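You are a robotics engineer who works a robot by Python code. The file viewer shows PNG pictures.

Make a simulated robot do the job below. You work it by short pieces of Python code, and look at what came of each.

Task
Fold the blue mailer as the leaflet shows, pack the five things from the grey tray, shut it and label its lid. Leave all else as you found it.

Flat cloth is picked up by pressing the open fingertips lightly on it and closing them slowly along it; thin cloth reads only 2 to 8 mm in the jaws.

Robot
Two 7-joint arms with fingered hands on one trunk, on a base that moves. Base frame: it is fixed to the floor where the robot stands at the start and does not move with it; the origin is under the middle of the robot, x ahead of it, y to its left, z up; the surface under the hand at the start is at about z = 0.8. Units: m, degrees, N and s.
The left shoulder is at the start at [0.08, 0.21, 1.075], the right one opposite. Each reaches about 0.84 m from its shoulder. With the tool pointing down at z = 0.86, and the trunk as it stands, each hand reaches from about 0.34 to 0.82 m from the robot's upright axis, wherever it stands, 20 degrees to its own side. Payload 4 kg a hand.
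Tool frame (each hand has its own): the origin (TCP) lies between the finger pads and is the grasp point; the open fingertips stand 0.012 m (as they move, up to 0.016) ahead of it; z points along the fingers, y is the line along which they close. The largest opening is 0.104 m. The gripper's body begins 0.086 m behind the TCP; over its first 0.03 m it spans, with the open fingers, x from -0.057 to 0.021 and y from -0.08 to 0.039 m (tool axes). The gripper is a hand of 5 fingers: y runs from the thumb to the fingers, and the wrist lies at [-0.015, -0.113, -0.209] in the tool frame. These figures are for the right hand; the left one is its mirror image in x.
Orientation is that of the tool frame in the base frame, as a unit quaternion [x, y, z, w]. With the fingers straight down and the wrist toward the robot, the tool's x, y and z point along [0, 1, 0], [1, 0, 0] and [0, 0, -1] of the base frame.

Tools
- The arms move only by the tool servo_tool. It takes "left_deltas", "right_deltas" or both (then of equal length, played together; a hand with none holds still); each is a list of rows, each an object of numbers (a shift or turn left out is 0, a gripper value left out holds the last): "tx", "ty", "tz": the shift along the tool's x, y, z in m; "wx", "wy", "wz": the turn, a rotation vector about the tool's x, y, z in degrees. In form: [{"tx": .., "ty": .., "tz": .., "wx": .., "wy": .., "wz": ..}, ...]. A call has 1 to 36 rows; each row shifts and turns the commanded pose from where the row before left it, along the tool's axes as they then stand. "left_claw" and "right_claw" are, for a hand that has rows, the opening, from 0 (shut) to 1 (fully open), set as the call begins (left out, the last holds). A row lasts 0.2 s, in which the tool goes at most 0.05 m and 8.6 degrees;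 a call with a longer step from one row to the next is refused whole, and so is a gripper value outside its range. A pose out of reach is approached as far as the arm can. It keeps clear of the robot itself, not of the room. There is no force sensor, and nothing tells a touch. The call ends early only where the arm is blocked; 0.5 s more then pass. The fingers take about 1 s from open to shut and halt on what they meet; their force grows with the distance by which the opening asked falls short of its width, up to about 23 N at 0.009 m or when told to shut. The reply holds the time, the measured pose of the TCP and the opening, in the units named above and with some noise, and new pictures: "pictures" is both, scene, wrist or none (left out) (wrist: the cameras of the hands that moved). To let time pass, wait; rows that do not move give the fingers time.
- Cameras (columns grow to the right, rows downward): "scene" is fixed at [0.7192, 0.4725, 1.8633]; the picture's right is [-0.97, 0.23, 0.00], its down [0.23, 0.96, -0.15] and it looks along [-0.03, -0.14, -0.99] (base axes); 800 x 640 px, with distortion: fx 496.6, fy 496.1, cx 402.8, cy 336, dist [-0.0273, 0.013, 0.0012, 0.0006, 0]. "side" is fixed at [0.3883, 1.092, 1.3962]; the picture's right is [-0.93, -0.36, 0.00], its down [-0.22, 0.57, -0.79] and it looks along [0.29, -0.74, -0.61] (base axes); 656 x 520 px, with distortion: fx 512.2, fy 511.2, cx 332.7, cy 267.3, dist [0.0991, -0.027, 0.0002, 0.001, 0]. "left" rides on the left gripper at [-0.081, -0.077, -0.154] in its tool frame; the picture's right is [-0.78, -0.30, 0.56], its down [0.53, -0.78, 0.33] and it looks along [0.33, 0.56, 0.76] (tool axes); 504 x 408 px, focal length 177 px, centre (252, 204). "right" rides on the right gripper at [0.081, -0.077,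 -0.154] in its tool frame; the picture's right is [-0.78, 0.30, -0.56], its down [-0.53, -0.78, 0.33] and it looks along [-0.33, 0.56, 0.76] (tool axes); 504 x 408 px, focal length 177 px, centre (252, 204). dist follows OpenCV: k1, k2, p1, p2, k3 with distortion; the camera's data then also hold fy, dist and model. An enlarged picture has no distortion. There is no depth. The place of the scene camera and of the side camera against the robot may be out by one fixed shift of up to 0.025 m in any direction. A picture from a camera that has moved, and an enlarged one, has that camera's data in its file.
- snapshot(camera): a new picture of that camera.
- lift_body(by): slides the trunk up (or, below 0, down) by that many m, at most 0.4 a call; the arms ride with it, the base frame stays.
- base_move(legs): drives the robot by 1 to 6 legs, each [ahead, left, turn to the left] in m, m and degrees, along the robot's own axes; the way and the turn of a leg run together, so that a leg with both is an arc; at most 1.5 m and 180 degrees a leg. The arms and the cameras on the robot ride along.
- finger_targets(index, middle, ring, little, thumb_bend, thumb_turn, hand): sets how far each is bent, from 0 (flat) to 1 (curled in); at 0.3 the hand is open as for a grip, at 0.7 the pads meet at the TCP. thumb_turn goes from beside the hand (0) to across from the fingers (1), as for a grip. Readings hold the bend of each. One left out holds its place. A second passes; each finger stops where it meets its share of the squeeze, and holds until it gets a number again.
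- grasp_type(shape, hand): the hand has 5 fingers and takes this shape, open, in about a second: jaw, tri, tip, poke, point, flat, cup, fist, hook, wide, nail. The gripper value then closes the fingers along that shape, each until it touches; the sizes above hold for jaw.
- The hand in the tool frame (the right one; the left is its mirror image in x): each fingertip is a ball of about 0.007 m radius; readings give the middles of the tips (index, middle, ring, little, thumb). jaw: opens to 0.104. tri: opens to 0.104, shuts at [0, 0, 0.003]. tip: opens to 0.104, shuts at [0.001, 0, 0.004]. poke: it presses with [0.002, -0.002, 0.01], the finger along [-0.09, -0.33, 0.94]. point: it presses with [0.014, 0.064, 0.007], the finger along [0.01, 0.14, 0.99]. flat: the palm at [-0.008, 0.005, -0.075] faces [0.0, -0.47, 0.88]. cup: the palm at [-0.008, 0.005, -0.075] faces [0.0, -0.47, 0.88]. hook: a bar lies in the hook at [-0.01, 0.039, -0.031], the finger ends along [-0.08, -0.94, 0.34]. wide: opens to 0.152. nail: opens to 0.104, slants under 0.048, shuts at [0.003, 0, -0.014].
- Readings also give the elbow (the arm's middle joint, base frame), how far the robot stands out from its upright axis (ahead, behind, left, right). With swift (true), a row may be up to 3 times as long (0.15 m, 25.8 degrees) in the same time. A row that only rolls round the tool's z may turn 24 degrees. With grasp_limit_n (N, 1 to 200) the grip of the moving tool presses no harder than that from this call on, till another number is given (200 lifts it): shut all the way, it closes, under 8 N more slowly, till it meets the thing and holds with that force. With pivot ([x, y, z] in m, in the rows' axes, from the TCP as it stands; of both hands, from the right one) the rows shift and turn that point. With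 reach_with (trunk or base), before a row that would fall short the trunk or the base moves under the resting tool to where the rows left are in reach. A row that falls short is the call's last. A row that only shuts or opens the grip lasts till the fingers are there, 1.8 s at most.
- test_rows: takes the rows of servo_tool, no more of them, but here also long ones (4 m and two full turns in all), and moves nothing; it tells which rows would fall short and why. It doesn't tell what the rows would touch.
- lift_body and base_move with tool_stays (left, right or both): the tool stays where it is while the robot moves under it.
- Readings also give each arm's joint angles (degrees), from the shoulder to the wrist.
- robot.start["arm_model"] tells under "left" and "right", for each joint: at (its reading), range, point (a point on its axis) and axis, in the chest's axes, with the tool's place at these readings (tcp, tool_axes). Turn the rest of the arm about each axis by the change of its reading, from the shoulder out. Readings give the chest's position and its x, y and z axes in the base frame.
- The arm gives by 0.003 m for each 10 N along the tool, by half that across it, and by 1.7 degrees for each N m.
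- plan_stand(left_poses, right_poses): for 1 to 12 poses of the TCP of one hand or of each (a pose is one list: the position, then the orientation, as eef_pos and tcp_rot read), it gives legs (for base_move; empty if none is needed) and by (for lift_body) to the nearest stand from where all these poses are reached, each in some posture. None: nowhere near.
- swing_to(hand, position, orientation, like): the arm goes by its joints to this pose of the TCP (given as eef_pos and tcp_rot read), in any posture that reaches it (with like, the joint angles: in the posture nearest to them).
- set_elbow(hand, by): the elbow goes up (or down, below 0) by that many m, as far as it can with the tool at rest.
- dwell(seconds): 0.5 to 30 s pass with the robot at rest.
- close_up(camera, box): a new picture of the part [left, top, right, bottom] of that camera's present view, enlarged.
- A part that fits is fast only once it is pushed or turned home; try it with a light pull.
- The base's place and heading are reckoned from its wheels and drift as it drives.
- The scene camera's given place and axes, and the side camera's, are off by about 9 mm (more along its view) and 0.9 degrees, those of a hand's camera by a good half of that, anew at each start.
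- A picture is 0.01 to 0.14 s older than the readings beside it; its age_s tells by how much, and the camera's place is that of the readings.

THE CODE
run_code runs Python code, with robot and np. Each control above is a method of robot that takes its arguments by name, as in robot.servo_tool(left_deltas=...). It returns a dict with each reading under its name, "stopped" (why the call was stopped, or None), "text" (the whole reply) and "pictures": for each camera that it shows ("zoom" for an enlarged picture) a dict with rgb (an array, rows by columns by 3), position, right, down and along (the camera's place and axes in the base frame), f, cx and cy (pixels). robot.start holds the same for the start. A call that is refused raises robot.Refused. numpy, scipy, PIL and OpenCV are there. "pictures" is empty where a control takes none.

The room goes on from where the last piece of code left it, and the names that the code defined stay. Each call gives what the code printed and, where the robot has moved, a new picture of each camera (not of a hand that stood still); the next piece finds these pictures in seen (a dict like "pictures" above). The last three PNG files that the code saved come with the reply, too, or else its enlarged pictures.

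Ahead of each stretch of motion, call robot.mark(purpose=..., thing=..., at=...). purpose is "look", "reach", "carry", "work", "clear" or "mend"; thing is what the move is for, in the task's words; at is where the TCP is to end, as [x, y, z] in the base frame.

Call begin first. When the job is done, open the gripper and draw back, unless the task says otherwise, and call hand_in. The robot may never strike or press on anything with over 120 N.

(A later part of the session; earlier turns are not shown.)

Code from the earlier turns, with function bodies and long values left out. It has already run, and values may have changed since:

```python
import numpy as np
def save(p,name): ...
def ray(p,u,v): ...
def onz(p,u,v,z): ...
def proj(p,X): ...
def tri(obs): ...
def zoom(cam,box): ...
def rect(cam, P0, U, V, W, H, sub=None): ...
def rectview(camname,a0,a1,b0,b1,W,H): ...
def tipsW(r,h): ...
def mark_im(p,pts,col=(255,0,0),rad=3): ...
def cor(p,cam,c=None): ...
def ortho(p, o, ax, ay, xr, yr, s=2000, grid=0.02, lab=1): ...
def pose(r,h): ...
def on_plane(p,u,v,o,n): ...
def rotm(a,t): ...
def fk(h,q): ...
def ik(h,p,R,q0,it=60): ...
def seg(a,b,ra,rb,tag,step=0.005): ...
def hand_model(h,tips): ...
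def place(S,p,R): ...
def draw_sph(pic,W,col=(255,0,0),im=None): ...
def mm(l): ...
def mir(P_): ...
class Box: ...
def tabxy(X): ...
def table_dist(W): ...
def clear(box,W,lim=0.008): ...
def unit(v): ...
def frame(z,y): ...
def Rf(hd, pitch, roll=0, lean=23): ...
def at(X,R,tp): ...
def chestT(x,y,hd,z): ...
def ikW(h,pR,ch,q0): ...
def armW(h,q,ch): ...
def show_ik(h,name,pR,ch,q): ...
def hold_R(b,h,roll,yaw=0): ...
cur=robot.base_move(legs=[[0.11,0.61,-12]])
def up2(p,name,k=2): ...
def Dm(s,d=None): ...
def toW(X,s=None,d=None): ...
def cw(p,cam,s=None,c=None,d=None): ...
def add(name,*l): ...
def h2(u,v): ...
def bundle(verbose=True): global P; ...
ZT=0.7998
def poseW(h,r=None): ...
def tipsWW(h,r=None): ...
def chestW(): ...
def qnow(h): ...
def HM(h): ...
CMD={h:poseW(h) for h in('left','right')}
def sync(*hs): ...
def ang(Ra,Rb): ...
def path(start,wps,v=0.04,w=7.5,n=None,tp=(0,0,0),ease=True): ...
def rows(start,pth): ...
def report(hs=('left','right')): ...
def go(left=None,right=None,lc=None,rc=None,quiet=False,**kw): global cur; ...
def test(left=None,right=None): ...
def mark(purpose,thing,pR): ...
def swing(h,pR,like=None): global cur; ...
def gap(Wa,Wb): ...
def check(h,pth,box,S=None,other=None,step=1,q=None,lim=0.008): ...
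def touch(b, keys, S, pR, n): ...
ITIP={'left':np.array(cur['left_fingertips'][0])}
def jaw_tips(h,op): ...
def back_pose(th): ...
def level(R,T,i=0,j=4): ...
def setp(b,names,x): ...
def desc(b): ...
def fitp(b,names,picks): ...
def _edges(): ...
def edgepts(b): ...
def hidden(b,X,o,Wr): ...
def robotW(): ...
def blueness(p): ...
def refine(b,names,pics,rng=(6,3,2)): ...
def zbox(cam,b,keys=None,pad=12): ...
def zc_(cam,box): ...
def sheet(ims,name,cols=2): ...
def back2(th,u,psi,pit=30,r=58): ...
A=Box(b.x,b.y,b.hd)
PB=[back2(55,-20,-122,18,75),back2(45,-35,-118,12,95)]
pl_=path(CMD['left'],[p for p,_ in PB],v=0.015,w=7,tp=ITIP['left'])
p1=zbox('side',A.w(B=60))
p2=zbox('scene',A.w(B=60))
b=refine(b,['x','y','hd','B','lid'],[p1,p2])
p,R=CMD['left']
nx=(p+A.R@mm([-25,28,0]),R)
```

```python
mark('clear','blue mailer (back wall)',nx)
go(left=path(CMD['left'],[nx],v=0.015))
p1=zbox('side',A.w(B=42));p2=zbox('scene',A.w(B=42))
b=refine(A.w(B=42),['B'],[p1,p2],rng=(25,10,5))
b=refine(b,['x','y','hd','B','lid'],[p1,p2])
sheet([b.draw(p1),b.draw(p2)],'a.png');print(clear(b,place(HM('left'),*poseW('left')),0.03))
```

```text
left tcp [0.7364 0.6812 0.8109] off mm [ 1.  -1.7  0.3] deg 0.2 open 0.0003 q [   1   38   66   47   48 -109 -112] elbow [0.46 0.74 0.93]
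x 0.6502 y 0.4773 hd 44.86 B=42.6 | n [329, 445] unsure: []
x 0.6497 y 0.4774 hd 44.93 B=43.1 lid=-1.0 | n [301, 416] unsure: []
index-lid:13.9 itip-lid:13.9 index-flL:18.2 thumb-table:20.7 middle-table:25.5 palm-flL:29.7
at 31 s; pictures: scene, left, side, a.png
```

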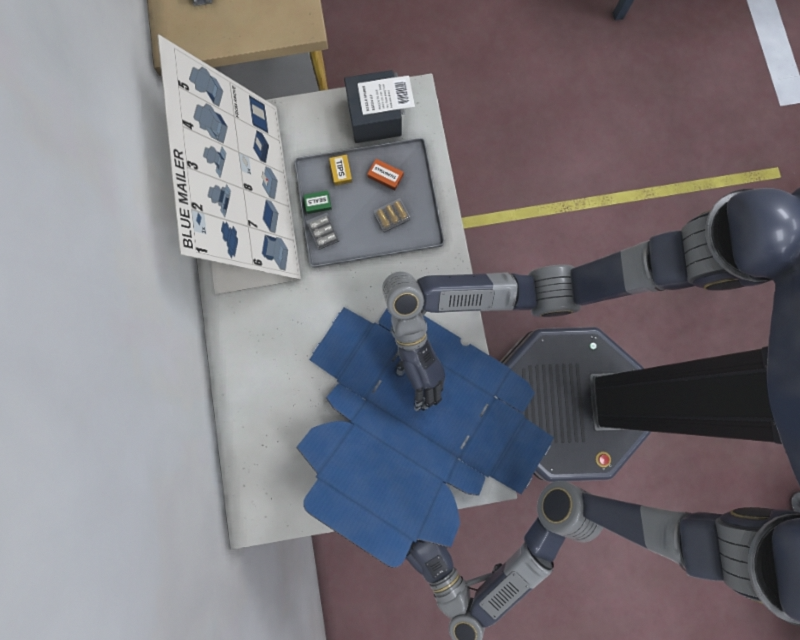

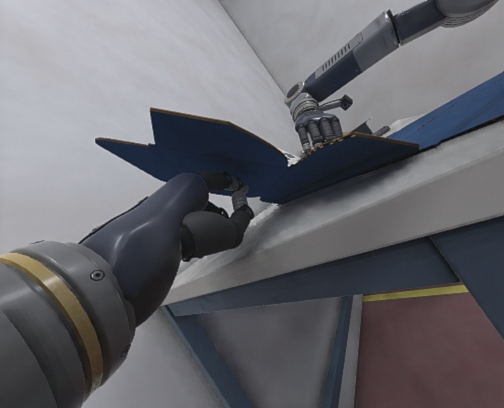

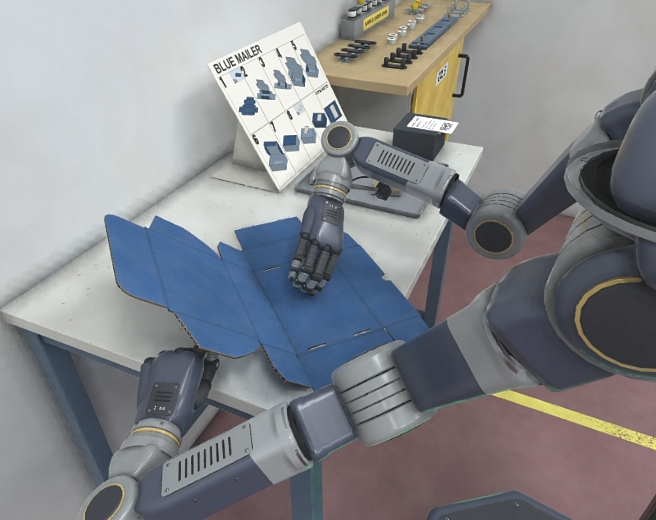

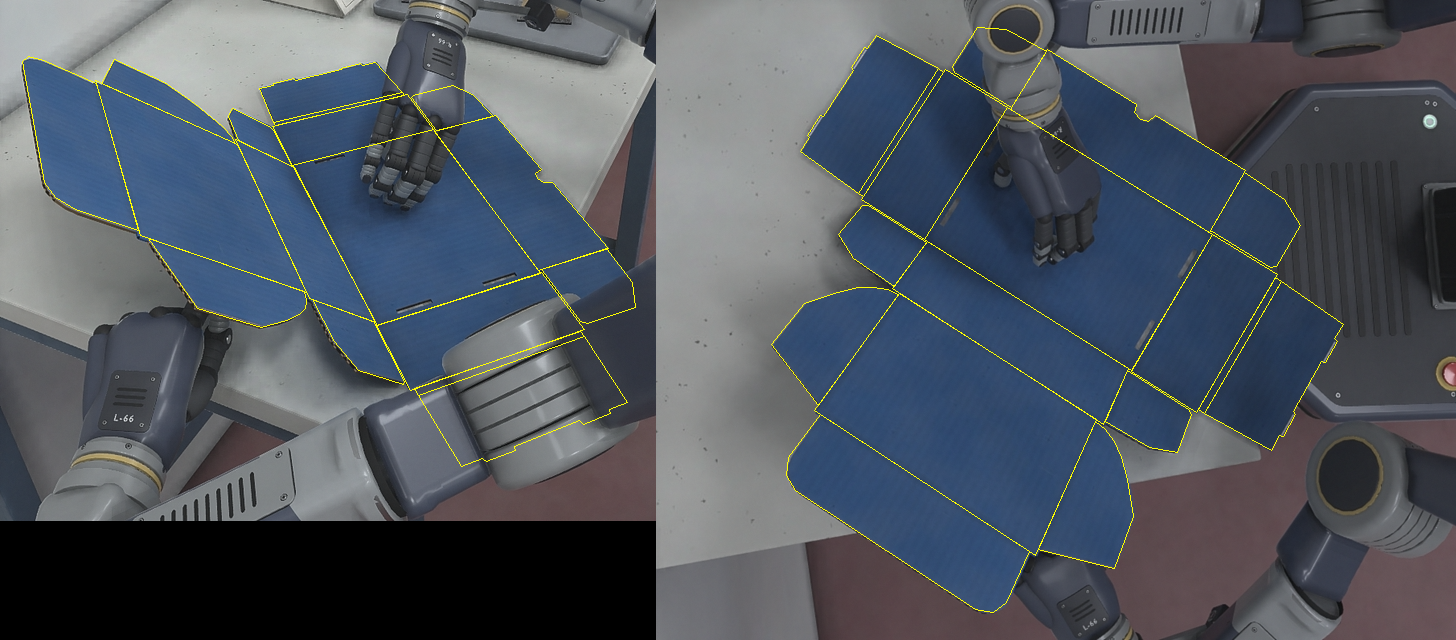

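```python
A=Box(b.x,b.y,b.hd)
T10=np.array(robot.start['right_fingertips']);S10=hand_model('right',T10);mid10=(T10[0]+T10[4])/2
RH3=level(hold_R(A,'right',38),T10)
hold=at(A.W(15,-50,8.5),RH3,mid10)
p,R=CMD['right']
pr_=path(CMD['right'],[(p+[0,0,.012],R),at(A.W(17,-48,22),RH3,mid10),hold],v=[.008,.02,.007],w=6)
check('right',pr_,A.w(B=43),S10,step=2,lim=0.012)
WR=np.vstack([place(S10,*hold),armW('right',ikW('right',hold,chestW(),qnow('right'))[0],chestW())])
for th in (130,135,140,150): print(th,clear(A.w(B=th),WR[WR[:,2]>ZT+.035],0.02))
PB=[back2(48,-30,-120,13,92),back2(64,5,-130,22,62),back2(80,15,-130,26),back2(100,15,-130,31),back2(120,15,-130,38),back2(135,15,-130,44),back2(150,15,-130,50),back2(165,15,-130,54)]
check('left',[p for p,_ in PB],[b for _,b in PB],other=WR,lim=0.02)
test(right=pr_)
```

```text
0 [   1   40   -5   61   51 -103 -127]  thumb-base:2.5 itip-base:3.9 thumb-table:5.5 itip-table:6.9 middle-base:11.1 thumb-oR:11.6 
2 [   4   39  -10   62   56 -104 -130]  thumb-base:10.1 itip-base:11.7 
4 [  12   34  -15   69   63 -109 -139]  thumb-base:10.9 itip-base:11.9 
6 [  16   34  -21   68   66 -107 -140]  thumb-base:1.9 itip-base:2.7 thumb-table:4.9 itip-table:5.7 
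7 [  17   34  -24   67   67 -106 -141]  thumb-base:-2.5 itip-base:-1.7 thumb-table:0.5 itip-table:1.3 middle-base:8.2 index-base:8.9 middle-table:11.2 
130 
135 palm-lid:6.9 little-lid:9.2 wrist-tuck:10.5 palm-tuck:15.8 wrist-lid:17.6
140 wrist-tuck:-11.7 palm-lid:-8.5 little-lid:-5.9 wrist-lid:-1.0 palm-tuck:0.1 forearm-tuck:7.2 wrist-flR:11.3
150 wrist-tuck:-26.2 wrist-lid:-21.6 palm-lid:-15.5 palm-tuck:-13.8 ring-lid:-9.6 little-lid:-7.8 cam-tuck:-5.7
0 [  -6   36   65   50   51 -105 -110]  itip-lid:-0.4 index-lid:0.1 itip-B:14.4 index-flL:15.7 thumb-table:18.1 thumb-lid:18.4 palm-flL:19.8 (155, 'itip', 'little')
1 [  -5   42   55   44   44 -102 -108]  itip-B:-0.5 itip-lid:1.9 index-lid:3.0 index-B:3.3 (129, 'itip', 'little')
2 [ -10   40   53   51   44 -101 -103]  itip-B:-0.5 itip-lid:4.9 index-B:5.5 index-lid:5.6 (117, 'itip', 'little')
3 [ -15   37   51   60   44 -100  -97]  itip-B:-0.5 itip-lid:6.5 index-B:8.4 index-lid:8.8 (99, 'itip', 'little')
4 [-19  34  48  69  41 -98 -90]  itip-B:-0.5 itip-lid:7.2 index-B:11.0 index-lid:11.8 (82, 'itip', 'little')
5 [-22  33  44  73  38 -97 -86]  itip-B:-0.4 itip-lid:7.1 index-B:12.6 index-lid:14.0 (71, 'itip', 'little')
6 [-24  32  40  76  34 -96 -81]  itip-B:-0.2 itip-lid:7.1 index-B:13.8 index-lid:16.0 (62, 'index', 'little')
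7 [-25  31  38  76  31 -95 -79]  itip-B:-0.1 itip-lid:7.1 index-B:14.4 itip-base:14.8 itip-table:17.8 index-lid:18.0 (56, 'index', 'little')
every row is in reach
right fingertips at the last pose, as now bent (base frame): [[0.604, 0.461, 0.807], [0.613, 0.471, 0.817], [0.62, 0.479, 0.83], [0.623, 0.483, 0.85], [0.66, 0.411, 0.809]]
at 31 s; pictures: scene, side
```

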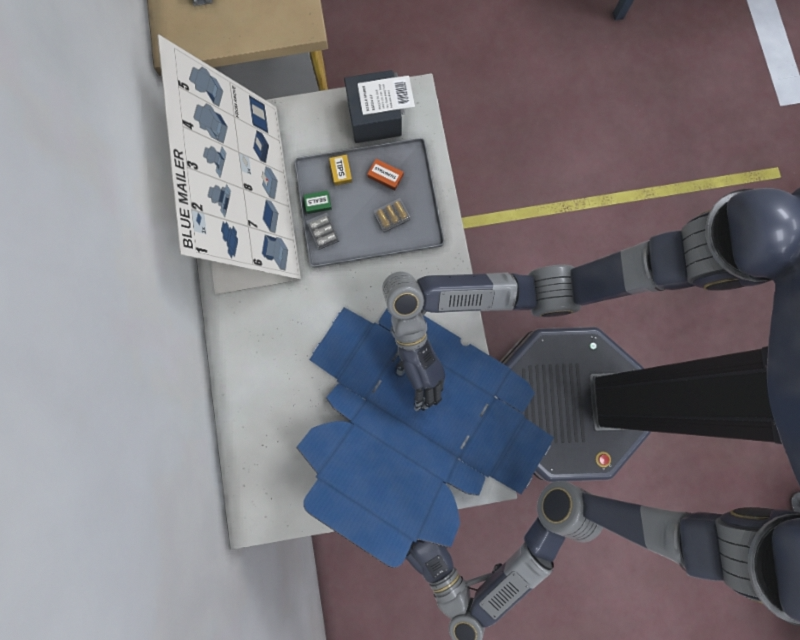

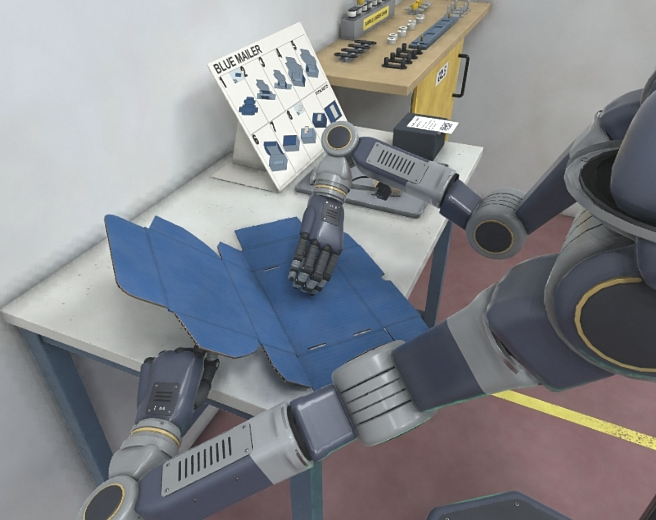

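```python
mark('reach','blue mailer (hold the bottom down)',hold)
go(right=pr_,rc=1.0);print(np.round(A.B(tipsWW('right')),1)[[0,4]])
mark('work','blue mailer (crease the back wall)',PB[5][0])
go(left=path(CMD['left'],[p for p,_ in PB[:6]],v=[.025,.025,.014,.012,.012,.012],tp=ITIP['left']));report(['right'])
p1=zbox('side',A.w(B=135));p2=zbox('scene',A.w(B=135))
b=refine(A.w(B=133),['x','y','hd','B'],[p1,p2],rng=(25,10,5))
b=refine(b,['x','y','hd','B','lid'],[p1,p2])
sheet([b.draw(p1),b.draw(p2)],'a.png');print(clear(b,robotW(),0.02))
```

```text
right tcp [0.6263 0.4302 0.8127] off mm [ 0.9 -2.1  0.6] deg 0.5 open 0.0984 q [   9   32  -10   68   59 -110 -143] elbow [0.34 0.32 0.91]
[[-40.9 -51.7   9.5]
 [ 76.6 -48.8  10.5]]
left tcp [0.6967 0.5502 0.8334] off mm [-0.6 -4.   9.6] deg 2.0 open 0.0003 q [ -28   37   56   73   32 -101  -90] elbow [0.41 0.67 0.93]
right tcp [0.6248 0.4299 0.8134] off mm [-0.6 -2.4  1.3] deg 0.5 open 0.1017 q [   9   32  -10   68   59 -110 -143] elbow [0.34 0.32 0.91]
x 0.6828 y 0.4934 hd 42.74 B=151.4 | n [75, 262] unsure: []
x 0.6844 y 0.4947 hd 42.73 B=155.4 lid=-5.1 | n [49, 193] unsure: []
wrist-tuck:-31.9 palm-tuck:-17.0 palm-lid:-10.4 little-lid:-9.1 ring-lid:-7.1 ring-tuck:-5.3 thumb-F:-1.2
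at 35 s; pictures: scene, right, left, side, a.png
```

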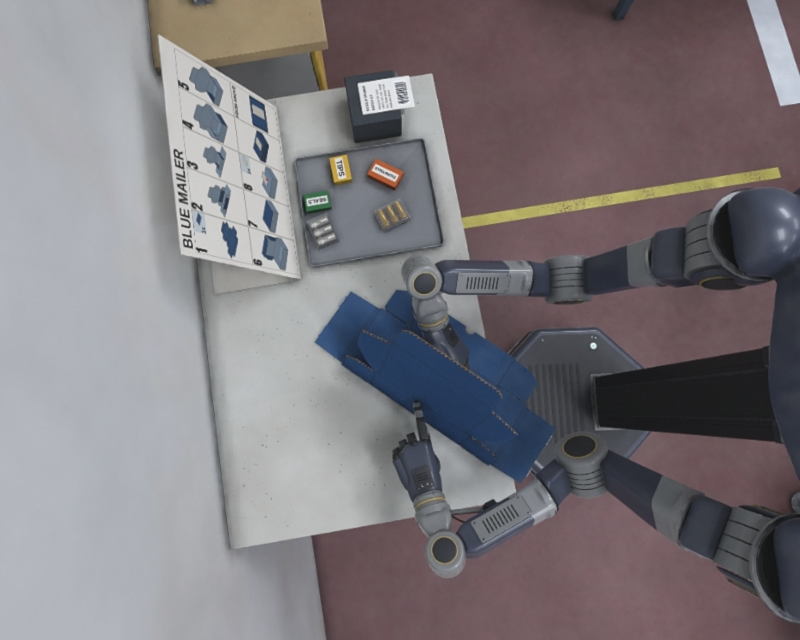

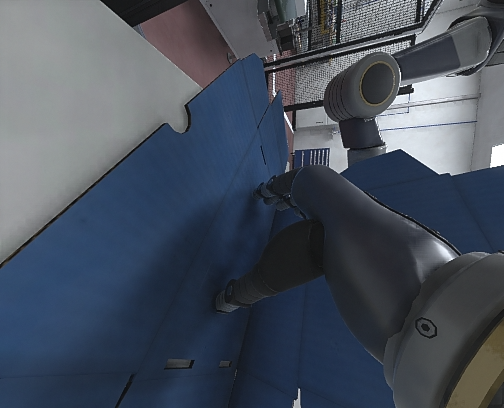

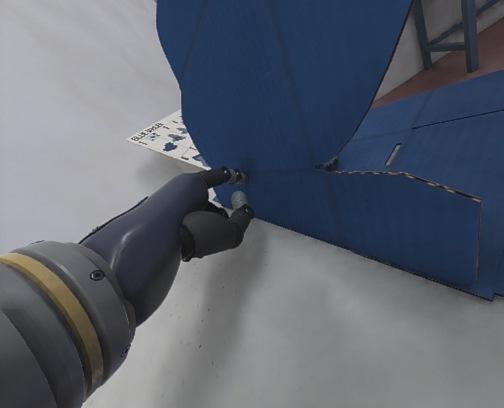

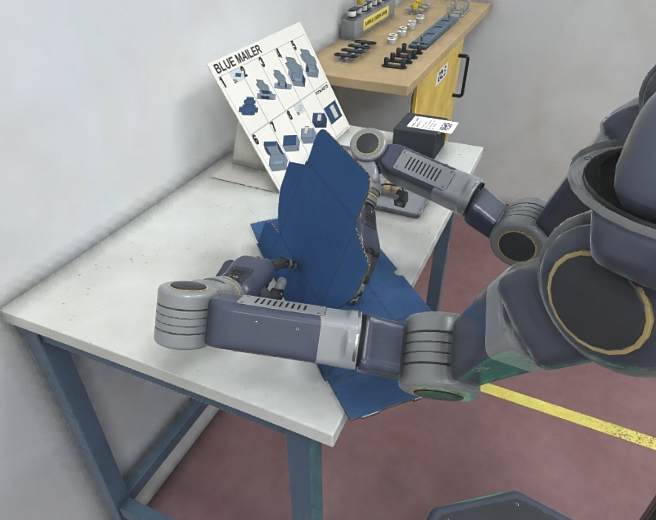

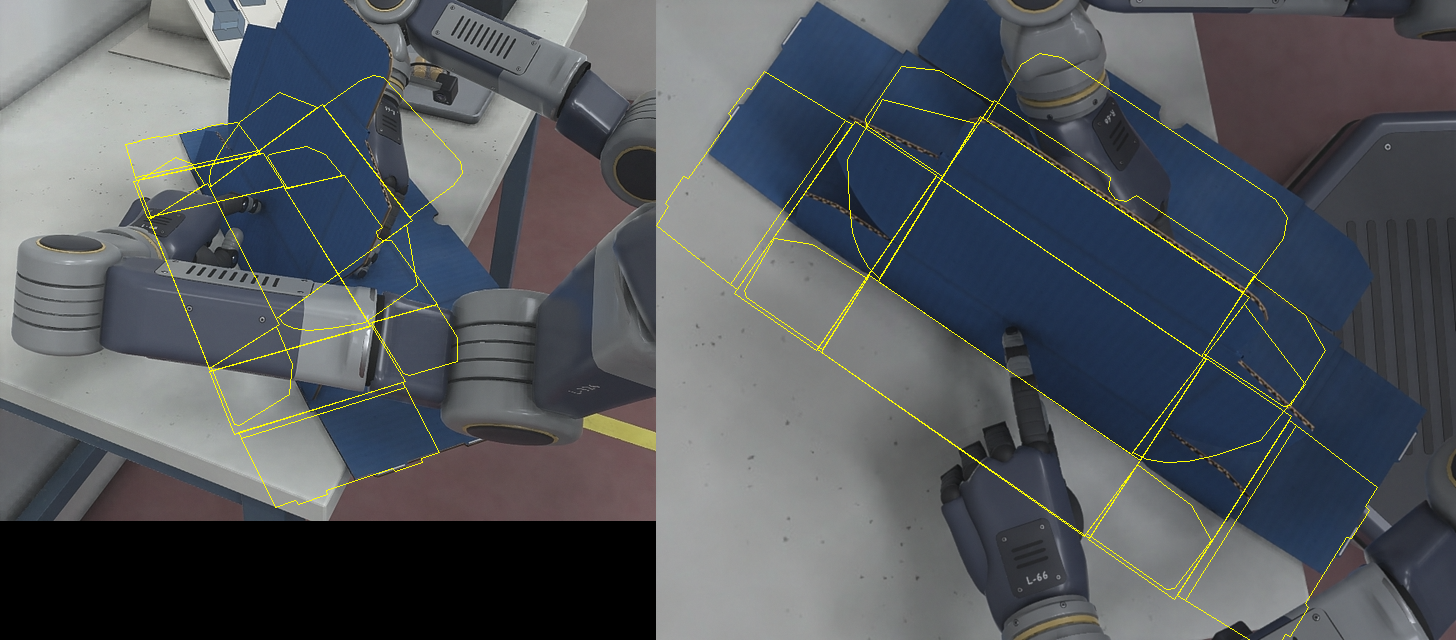

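```python
b=fitp(A.w(B=118),['x','y','hd','B','lid'],[(p2,'iR',263.5,68,709-656,153),(p2,'iR',263.5,-68,818-656,2),(p2,'iL',-263.5,-68,1423-656,410),(p2,'iL',-263.5,68,1322-656,570),(p2,'flR',167,262,851-656,118),(p2,'flL',-167,262,1313-656,430),(p2,'eFL',-183,-127.5,1372-656,273),(p2,'eBL',-183,127.5,1243-656,492)])
b=refine(b,['x','y','hd','B','lid'],[p1,p2])
sheet([b.draw(p1),b.draw(p2)],'a.png');print(clear(b,robotW(),0.02));print(np.round(b.B(tipsWW('right')),1)[[0,4]],np.round(b.B(tipsWW('left')),1)[0],cur['left_fingertips'][0],cur['left_bend'])
```

```text
x 0.6371 y 0.4510 hd 42.79 B=117.4 lid=-8.0 res mm [-1.3 -0.5 -2.3 -0.8  2.5 -0.3  1.1  3.2 -3.5 -1.5 -2.  -0.5  1.3  1.7  5.6  0.6]
x 0.6370 y 0.4509 hd 42.77 B=111.6 lid=0.3 | n [223, 445] unsure: []
itip-B:-1.2 itip-lid:-1.2 thumb-base:-1.2 itip-base:0.2 thumb-table:1.8 itip-table:3.2 index-lid:9.7
[[-47.9 -26.1  10.4]
 [ 67.2 -19.1   9.8]] [ 6.4 56.  69.6] [-0.0196, 0.0737, -0.0054] [0.2, 1.0, 1.0, 1.0, 0.99, 0.87]
at 35 s; pictures: a.png
```

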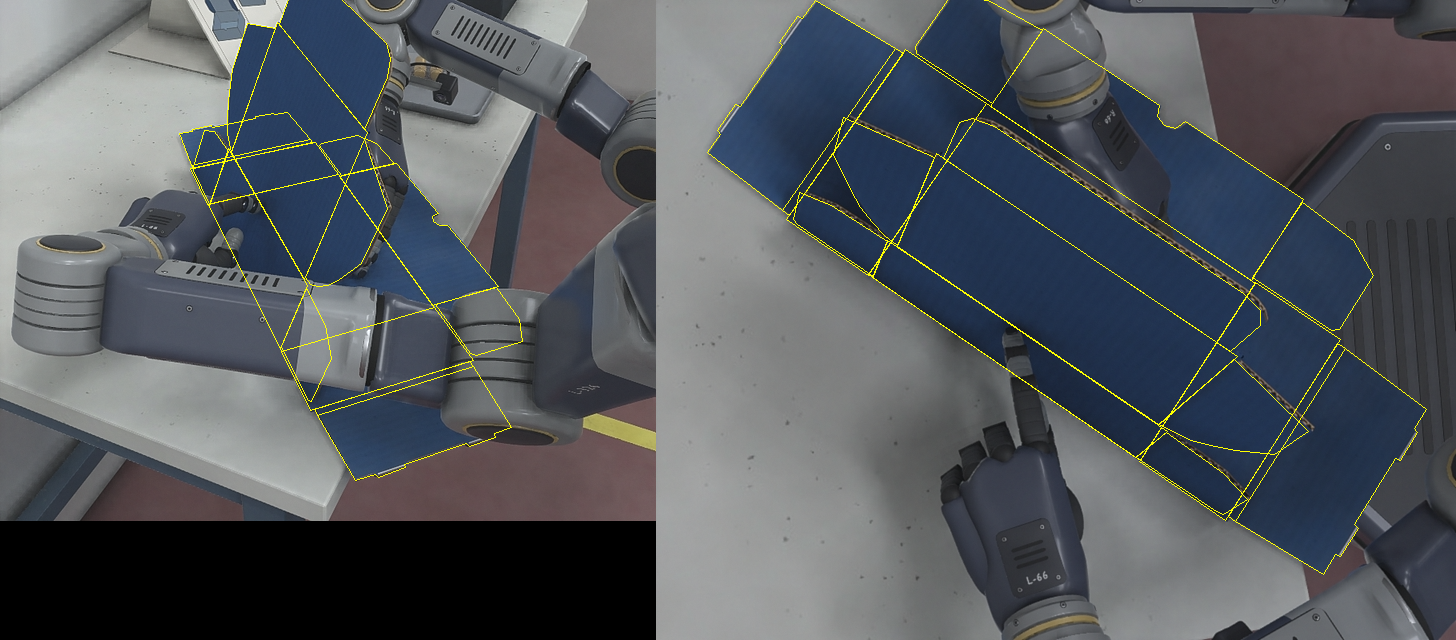

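```python
sheet([zoom('left',[200,145,280,210]),zoom('side',[260,235,325,290]),zoom('scene',[395,385,445,425])],'a.png')
```

```text
at 35 s; pictures: a.png
```

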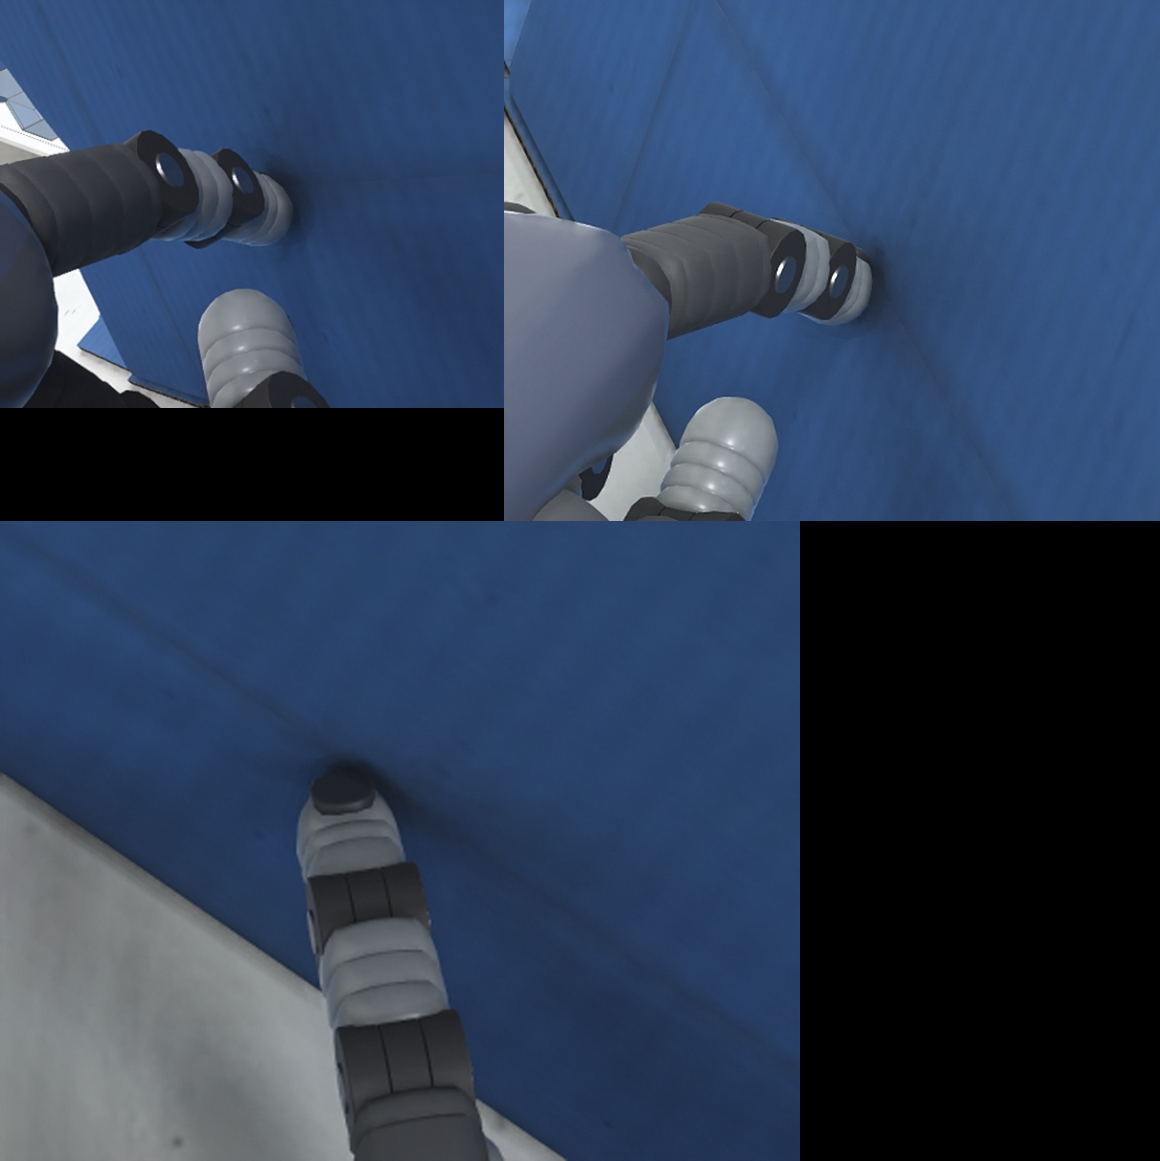

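```python
A=Box(b.x,b.y,b.hd)
p,R=CMD['left'];print(np.round(A.B(p+R@ITIP['left']),1))
def arc(th,r=62,off=5,u=8): return A.w(B=th).pt('B',u,75+r,-off)
pR=CMD['right']
mark('work','blue mailer (crease the back wall)',at(arc(126),R,ITIP['left']))
go(right=[(pR[0]-[0,0,.0013],pR[1]),(pR[0]-[0,0,.0026],pR[1])],quiet=True)
go(left=path(CMD['left'],[at(arc(117),R,ITIP['left']),at(arc(126),R,ITIP['left'])],v=.005,tp=ITIP['left']));report(['right'])
def look(b,names,cams=('side','scene'),rng=(10,5,3,2),keys=None,name='a.png',pre=None):
    pics=[zbox(c,b,keys,pad=25) for c in cams]
    if pre: b=refine(b,pre,pics,rng=(25,12,6))
    b=refine(b,names,pics,rng=rng);sheet([b.draw(p) for p in pics],name);globals()['PICS']=pics;return b
b=look(A.w(B=120),['x','y','hd','B','lid'],pre=['B'])
print(clear(b,robotW(),0.02));print(np.round(b.B(tipsWW('left')),1)[0],cur['left_fingertips'][0])
```

```text
[ 2.7 67.9 48.7]
left tcp [0.6807 0.5273 0.8377] off mm [-1.7 -5.8  8. ] deg 1.8 open 0.0963 q [-33  36  56  77  33 -99 -86] elbow [0.4  0.66 0.92]
right tcp [0.6246 0.4299 0.8138] off mm [-0.8 -2.4  4.3] deg 0.5 open 0.092 q [   9   33  -10   67   60 -110 -144] elbow [0.35 0.32 0.91]
x 0.6370 y 0.4509 hd 42.77 B=128.3 | n [240, 463] unsure: []
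x 0.6370 y 0.4508 hd 42.76 B=128.0 lid=0.3 | n [231, 420] unsure: []
thumb-base:-1.2 itip-base:-0.9 itip-B:1.8 thumb-table:1.8 itip-table:2.1 itip-lid:2.3 palm-lid:7.3
[ 7.4 41.4 61.6] [-0.0121, 0.0581, 0.0006]
at 39 s; pictures: scene, right, left, side, a.png
```

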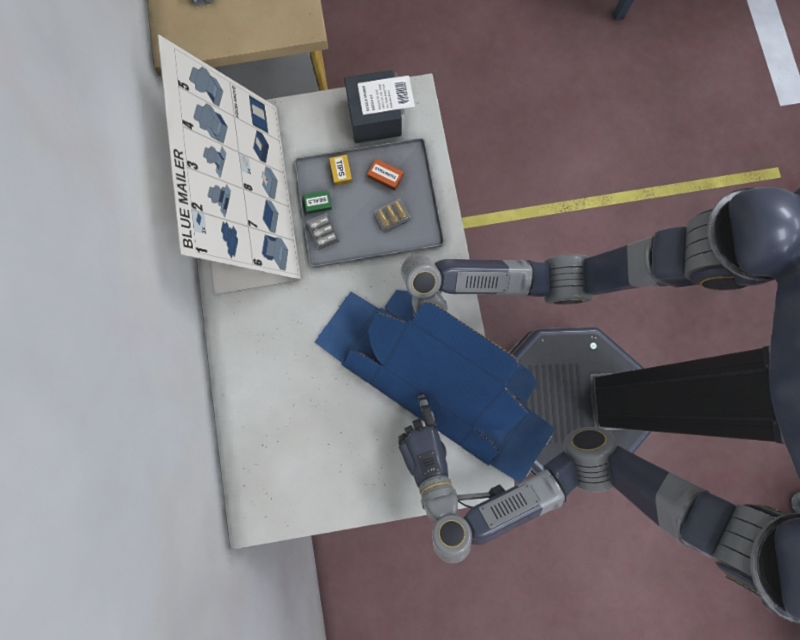

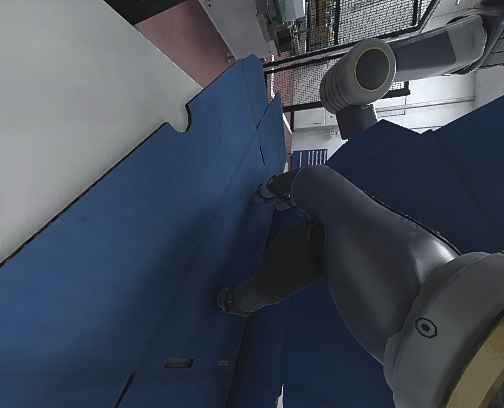

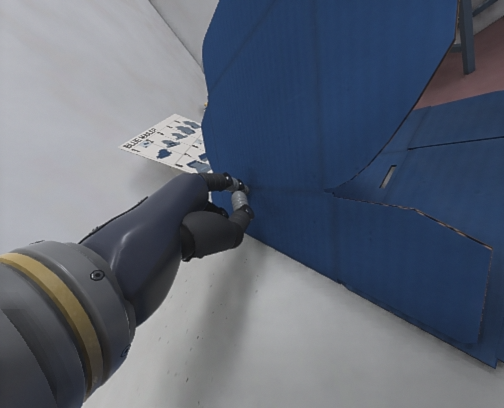

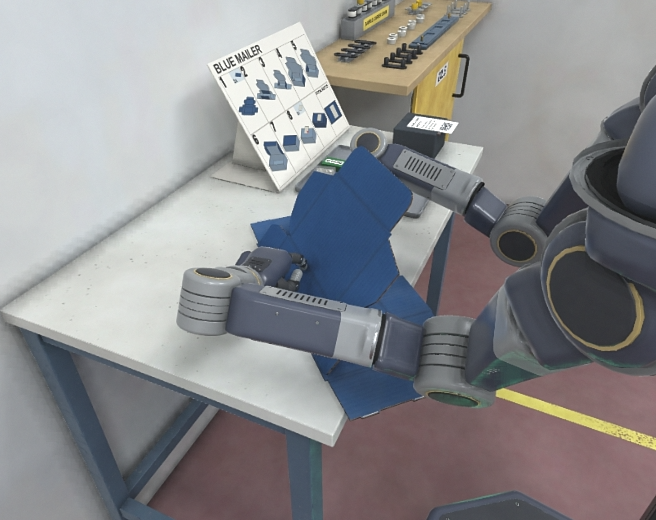

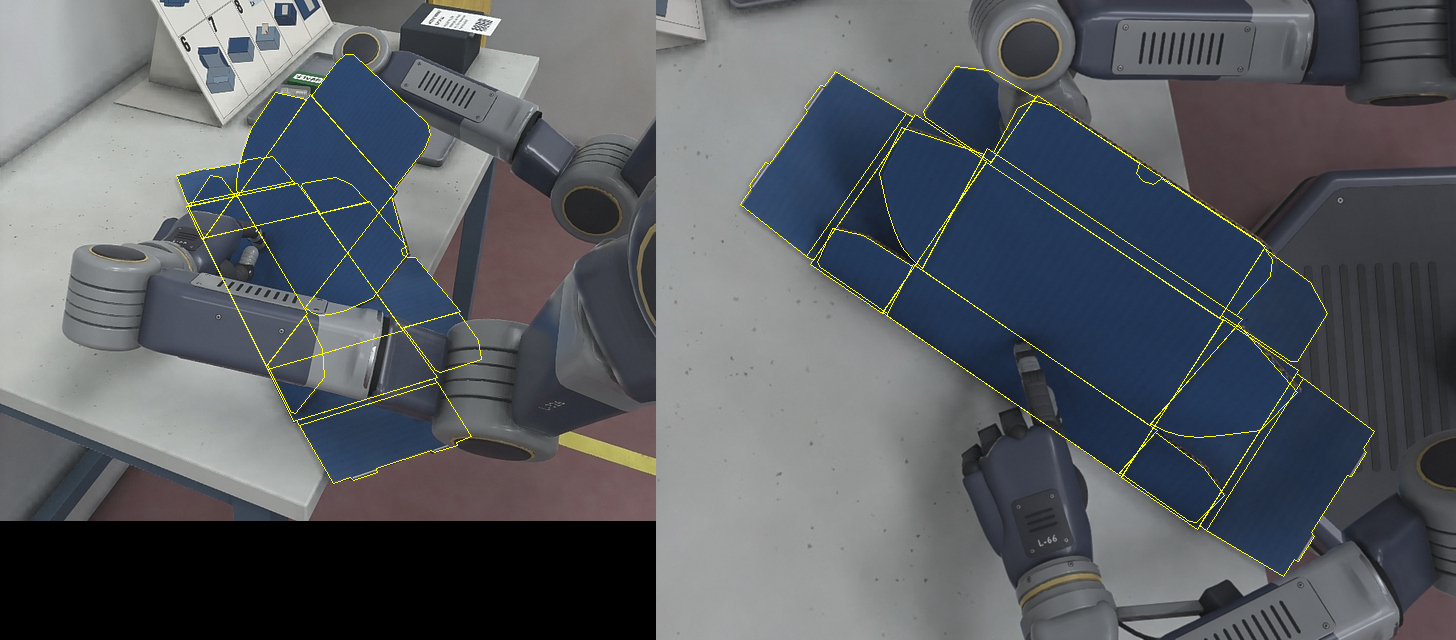

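```python
import re,ast
def aim(h):
    r=robot.test_rows(**{h+'_deltas':[{'tx':0}]});t=r['text'];X=np.array(ast.literal_eval(re.search(r'\[\[.*\]\]',t).group(0)))
    T=np.array(cur[h+'_fingertips']);X=toW(X)
    return (X-(CMD[h][0]+T@CMD[h][1].T)).mean(0)*1000,(X-tipsWW(h)).mean(0)*1000
for h in('left','right'): print(h,'robot aim - my aim, - measured',aim(h))
print(cur['text'])
```

```text
left robot aim - my aim, - measured (array([ 0.9111,  1.5632, -1.0405]), array([ 2.6578,  6.2344, -8.8818]))
right robot aim - my aim, - measured (array([-0.4697, -1.3611, -0.0971]), array([ 0.3087,  1.1065, -4.5856]))
t: 38.5
left_eef_pos: [0.6874, 0.5329, 0.8377]
left_tcp_rot: [0.976, 0.035, 0.008, 0.213]
left_opening: 0.0963
left_shape: point
left_bend: [0.32, 1.0, 1.0, 1.0, 0.99, 0.87]
left_fingertips: [[-0.0121, 0.0581, 0.0006], [0.01, -0.0065, -0.0568], [0.0244, -0.0099, -0.0631], [0.0369, -0.0097, -0.0665], [-0.018, 0.031, -0.0272]]
left_joint angles: [-33.0, 35.5, 56.2, 76.9, 33.3, -99.0, -86.4]
left_elbow: [0.4002, 0.6621, 0.9236]
right_eef_pos: [0.6312, 0.4355, 0.8138]
right_tcp_rot: [-0.353, 0.876, 0.145, 0.296]
right_opening: 0.092
right_shape: jaw
right_bend: [0.35, 0.3, 0.3, 0.32, 0.38, 1.0]
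right_fingertips: [[0.0063, 0.0523, 0.004], [-0.0115, 0.0585, 0.0038], [-0.0275, 0.0593, 0.0004], [-0.0438, 0.0563, -0.0177], [0.0009, -0.0578, 0.0013]]
right_joint angles: [9.3, 32.7, -9.9, 67.4, 59.7, -110.1, -143.6]
right_elbow: [0.3455, 0.3227, 0.9129]
left joints allow a turn about the tool's z of: [120.0, -260.0]
trunk travel left (down, up): [-0.55, 0.29]
robot x, y, heading: [0.1736, 0.5969, -11.2]
stands out: [0.572, 0.27, 0.299, 0.293]
chest position: [0.1731, 0.5979, 1.1748]
chest axes: [[0.9806, -0.196, 0.0004], [0.196, 0.9806, 0.0007], [-0.0006, -0.0006, 1.0]]
at 41 s; pictures: scene, left, side
```

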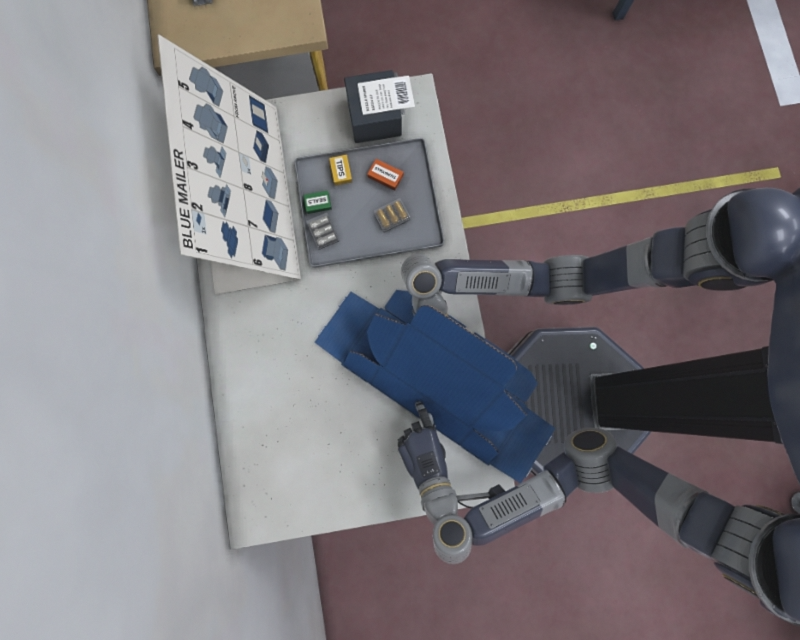

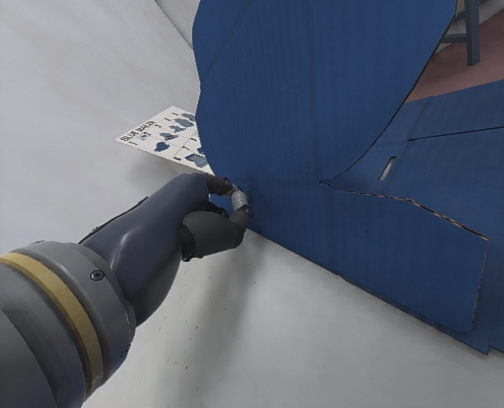

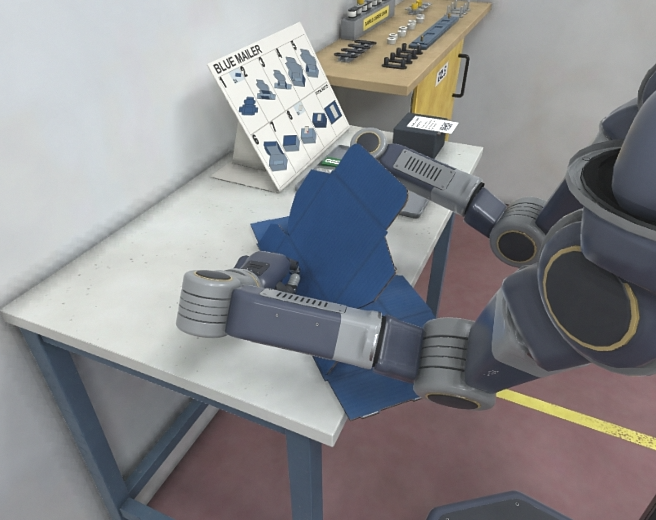

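```python
def fresh():
    global cur
    r=robot.snapshot(camera='scene')
    if 'left_eef_pos' in r: cur=r
    else: print(r.keys())
fresh();report();print(cur['t'],cur['left_fingertips'][0],cur['left_bend'])
b=look(b.w(B=124),['x','y','hd','B','lid'],pre=['B'])
print(np.round(b.B(tipsWW('left')),1)[0])
save(zoom('left',[190,145,280,220]),'b.png')
```

```text
dict_keys(['stopped', 'text', 'taken', 'pictures'])
left tcp [0.6807 0.5273 0.8377] off mm [-1.7 -5.8  8. ] deg 1.8 open 0.0963 q [-33  36  56  77  33 -99 -86] elbow [0.4  0.66 0.92]
right tcp [0.6246 0.4299 0.8138] off mm [-0.8 -2.4  4.3] deg 0.5 open 0.092 q [   9   33  -10   67   60 -110 -144] elbow [0.35 0.32 0.91]
38.5 [-0.0121, 0.0581, 0.0006] [0.32, 1.0, 1.0, 1.0, 0.99, 0.87]
x 0.6370 y 0.4508 hd 42.76 B=129.0 lid=0.3 | n [240, 452] unsure: []
x 0.6370 y 0.4509 hd 42.77 B=128.8 lid=0.6 | n [233, 404] unsure: []
[ 7.5 41.4 61.6]
at 45 s; pictures: a.png, b.png
```

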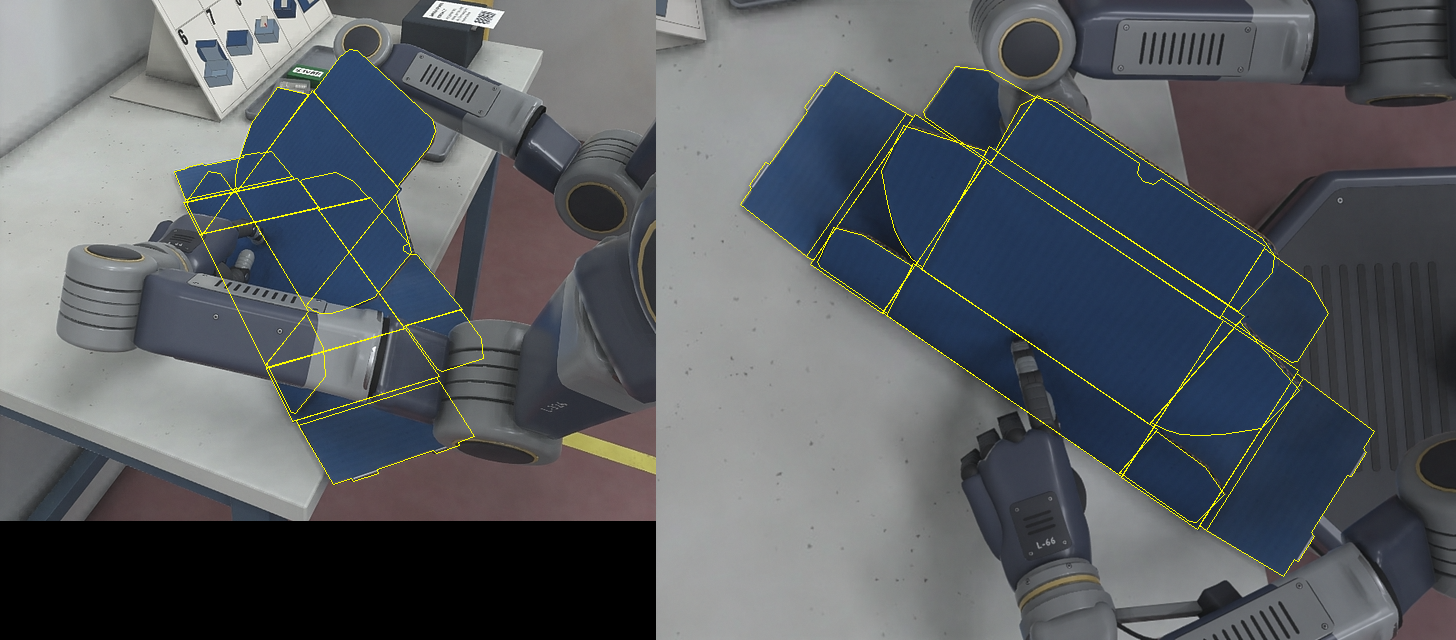

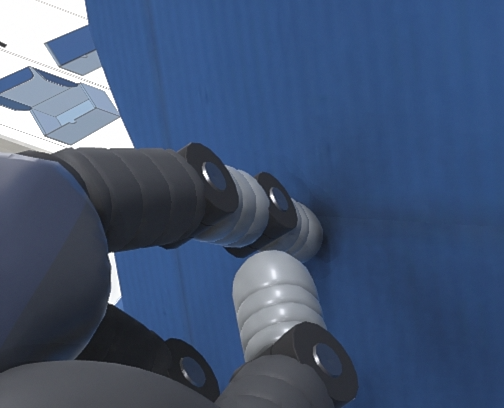

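```python
A=Box(b.x,b.y,b.hd)
def back3(th,pit,r=68,off=11,u=7,psi=-130): return at(A.w(B=th).pt('B',u,75+r,-off),Rf(A.hd+psi,pit),ITIP['left'])
W_=[back3(118,41),back3(100,34),back3(80,27)]
mark('clear','blue mailer (back wall)',W_[-1])
go(left=path(CMD['left'],W_,v=.011,tp=ITIP['left']));print(cur['t'],cur['left_fingertips'][0])
b=look(A.w(B=90),['x','y','hd','B','lid'],pre=['B'],rng=(20,10,5,2))
print(clear(b,place(HM('left'),*poseW('left')),0.03))
```

```text
left tcp [0.7254 0.5608 0.8263] off mm [ 0.7 -0.3  0.6] deg 0.4 open 0.0963 q [ -16   41   58   55   40 -102 -102] elbow [0.45 0.69 0.95]
47.7 [-0.0135, 0.0618, -0.0004]
x 0.6370 y 0.4509 hd 42.77 B=87.2 | n [301, 423] unsure: []
x 0.6371 y 0.4509 hd 42.74 B=73.1 lid=21.2 | n [270, 324] unsure: []
itip-B:-4.5 itip-lid:-3.7 index-lid:2.2 index-B:5.1 thumb-B:16.8 thumb-lid:16.8
at 48 s; pictures: scene, left, side, a.png
```

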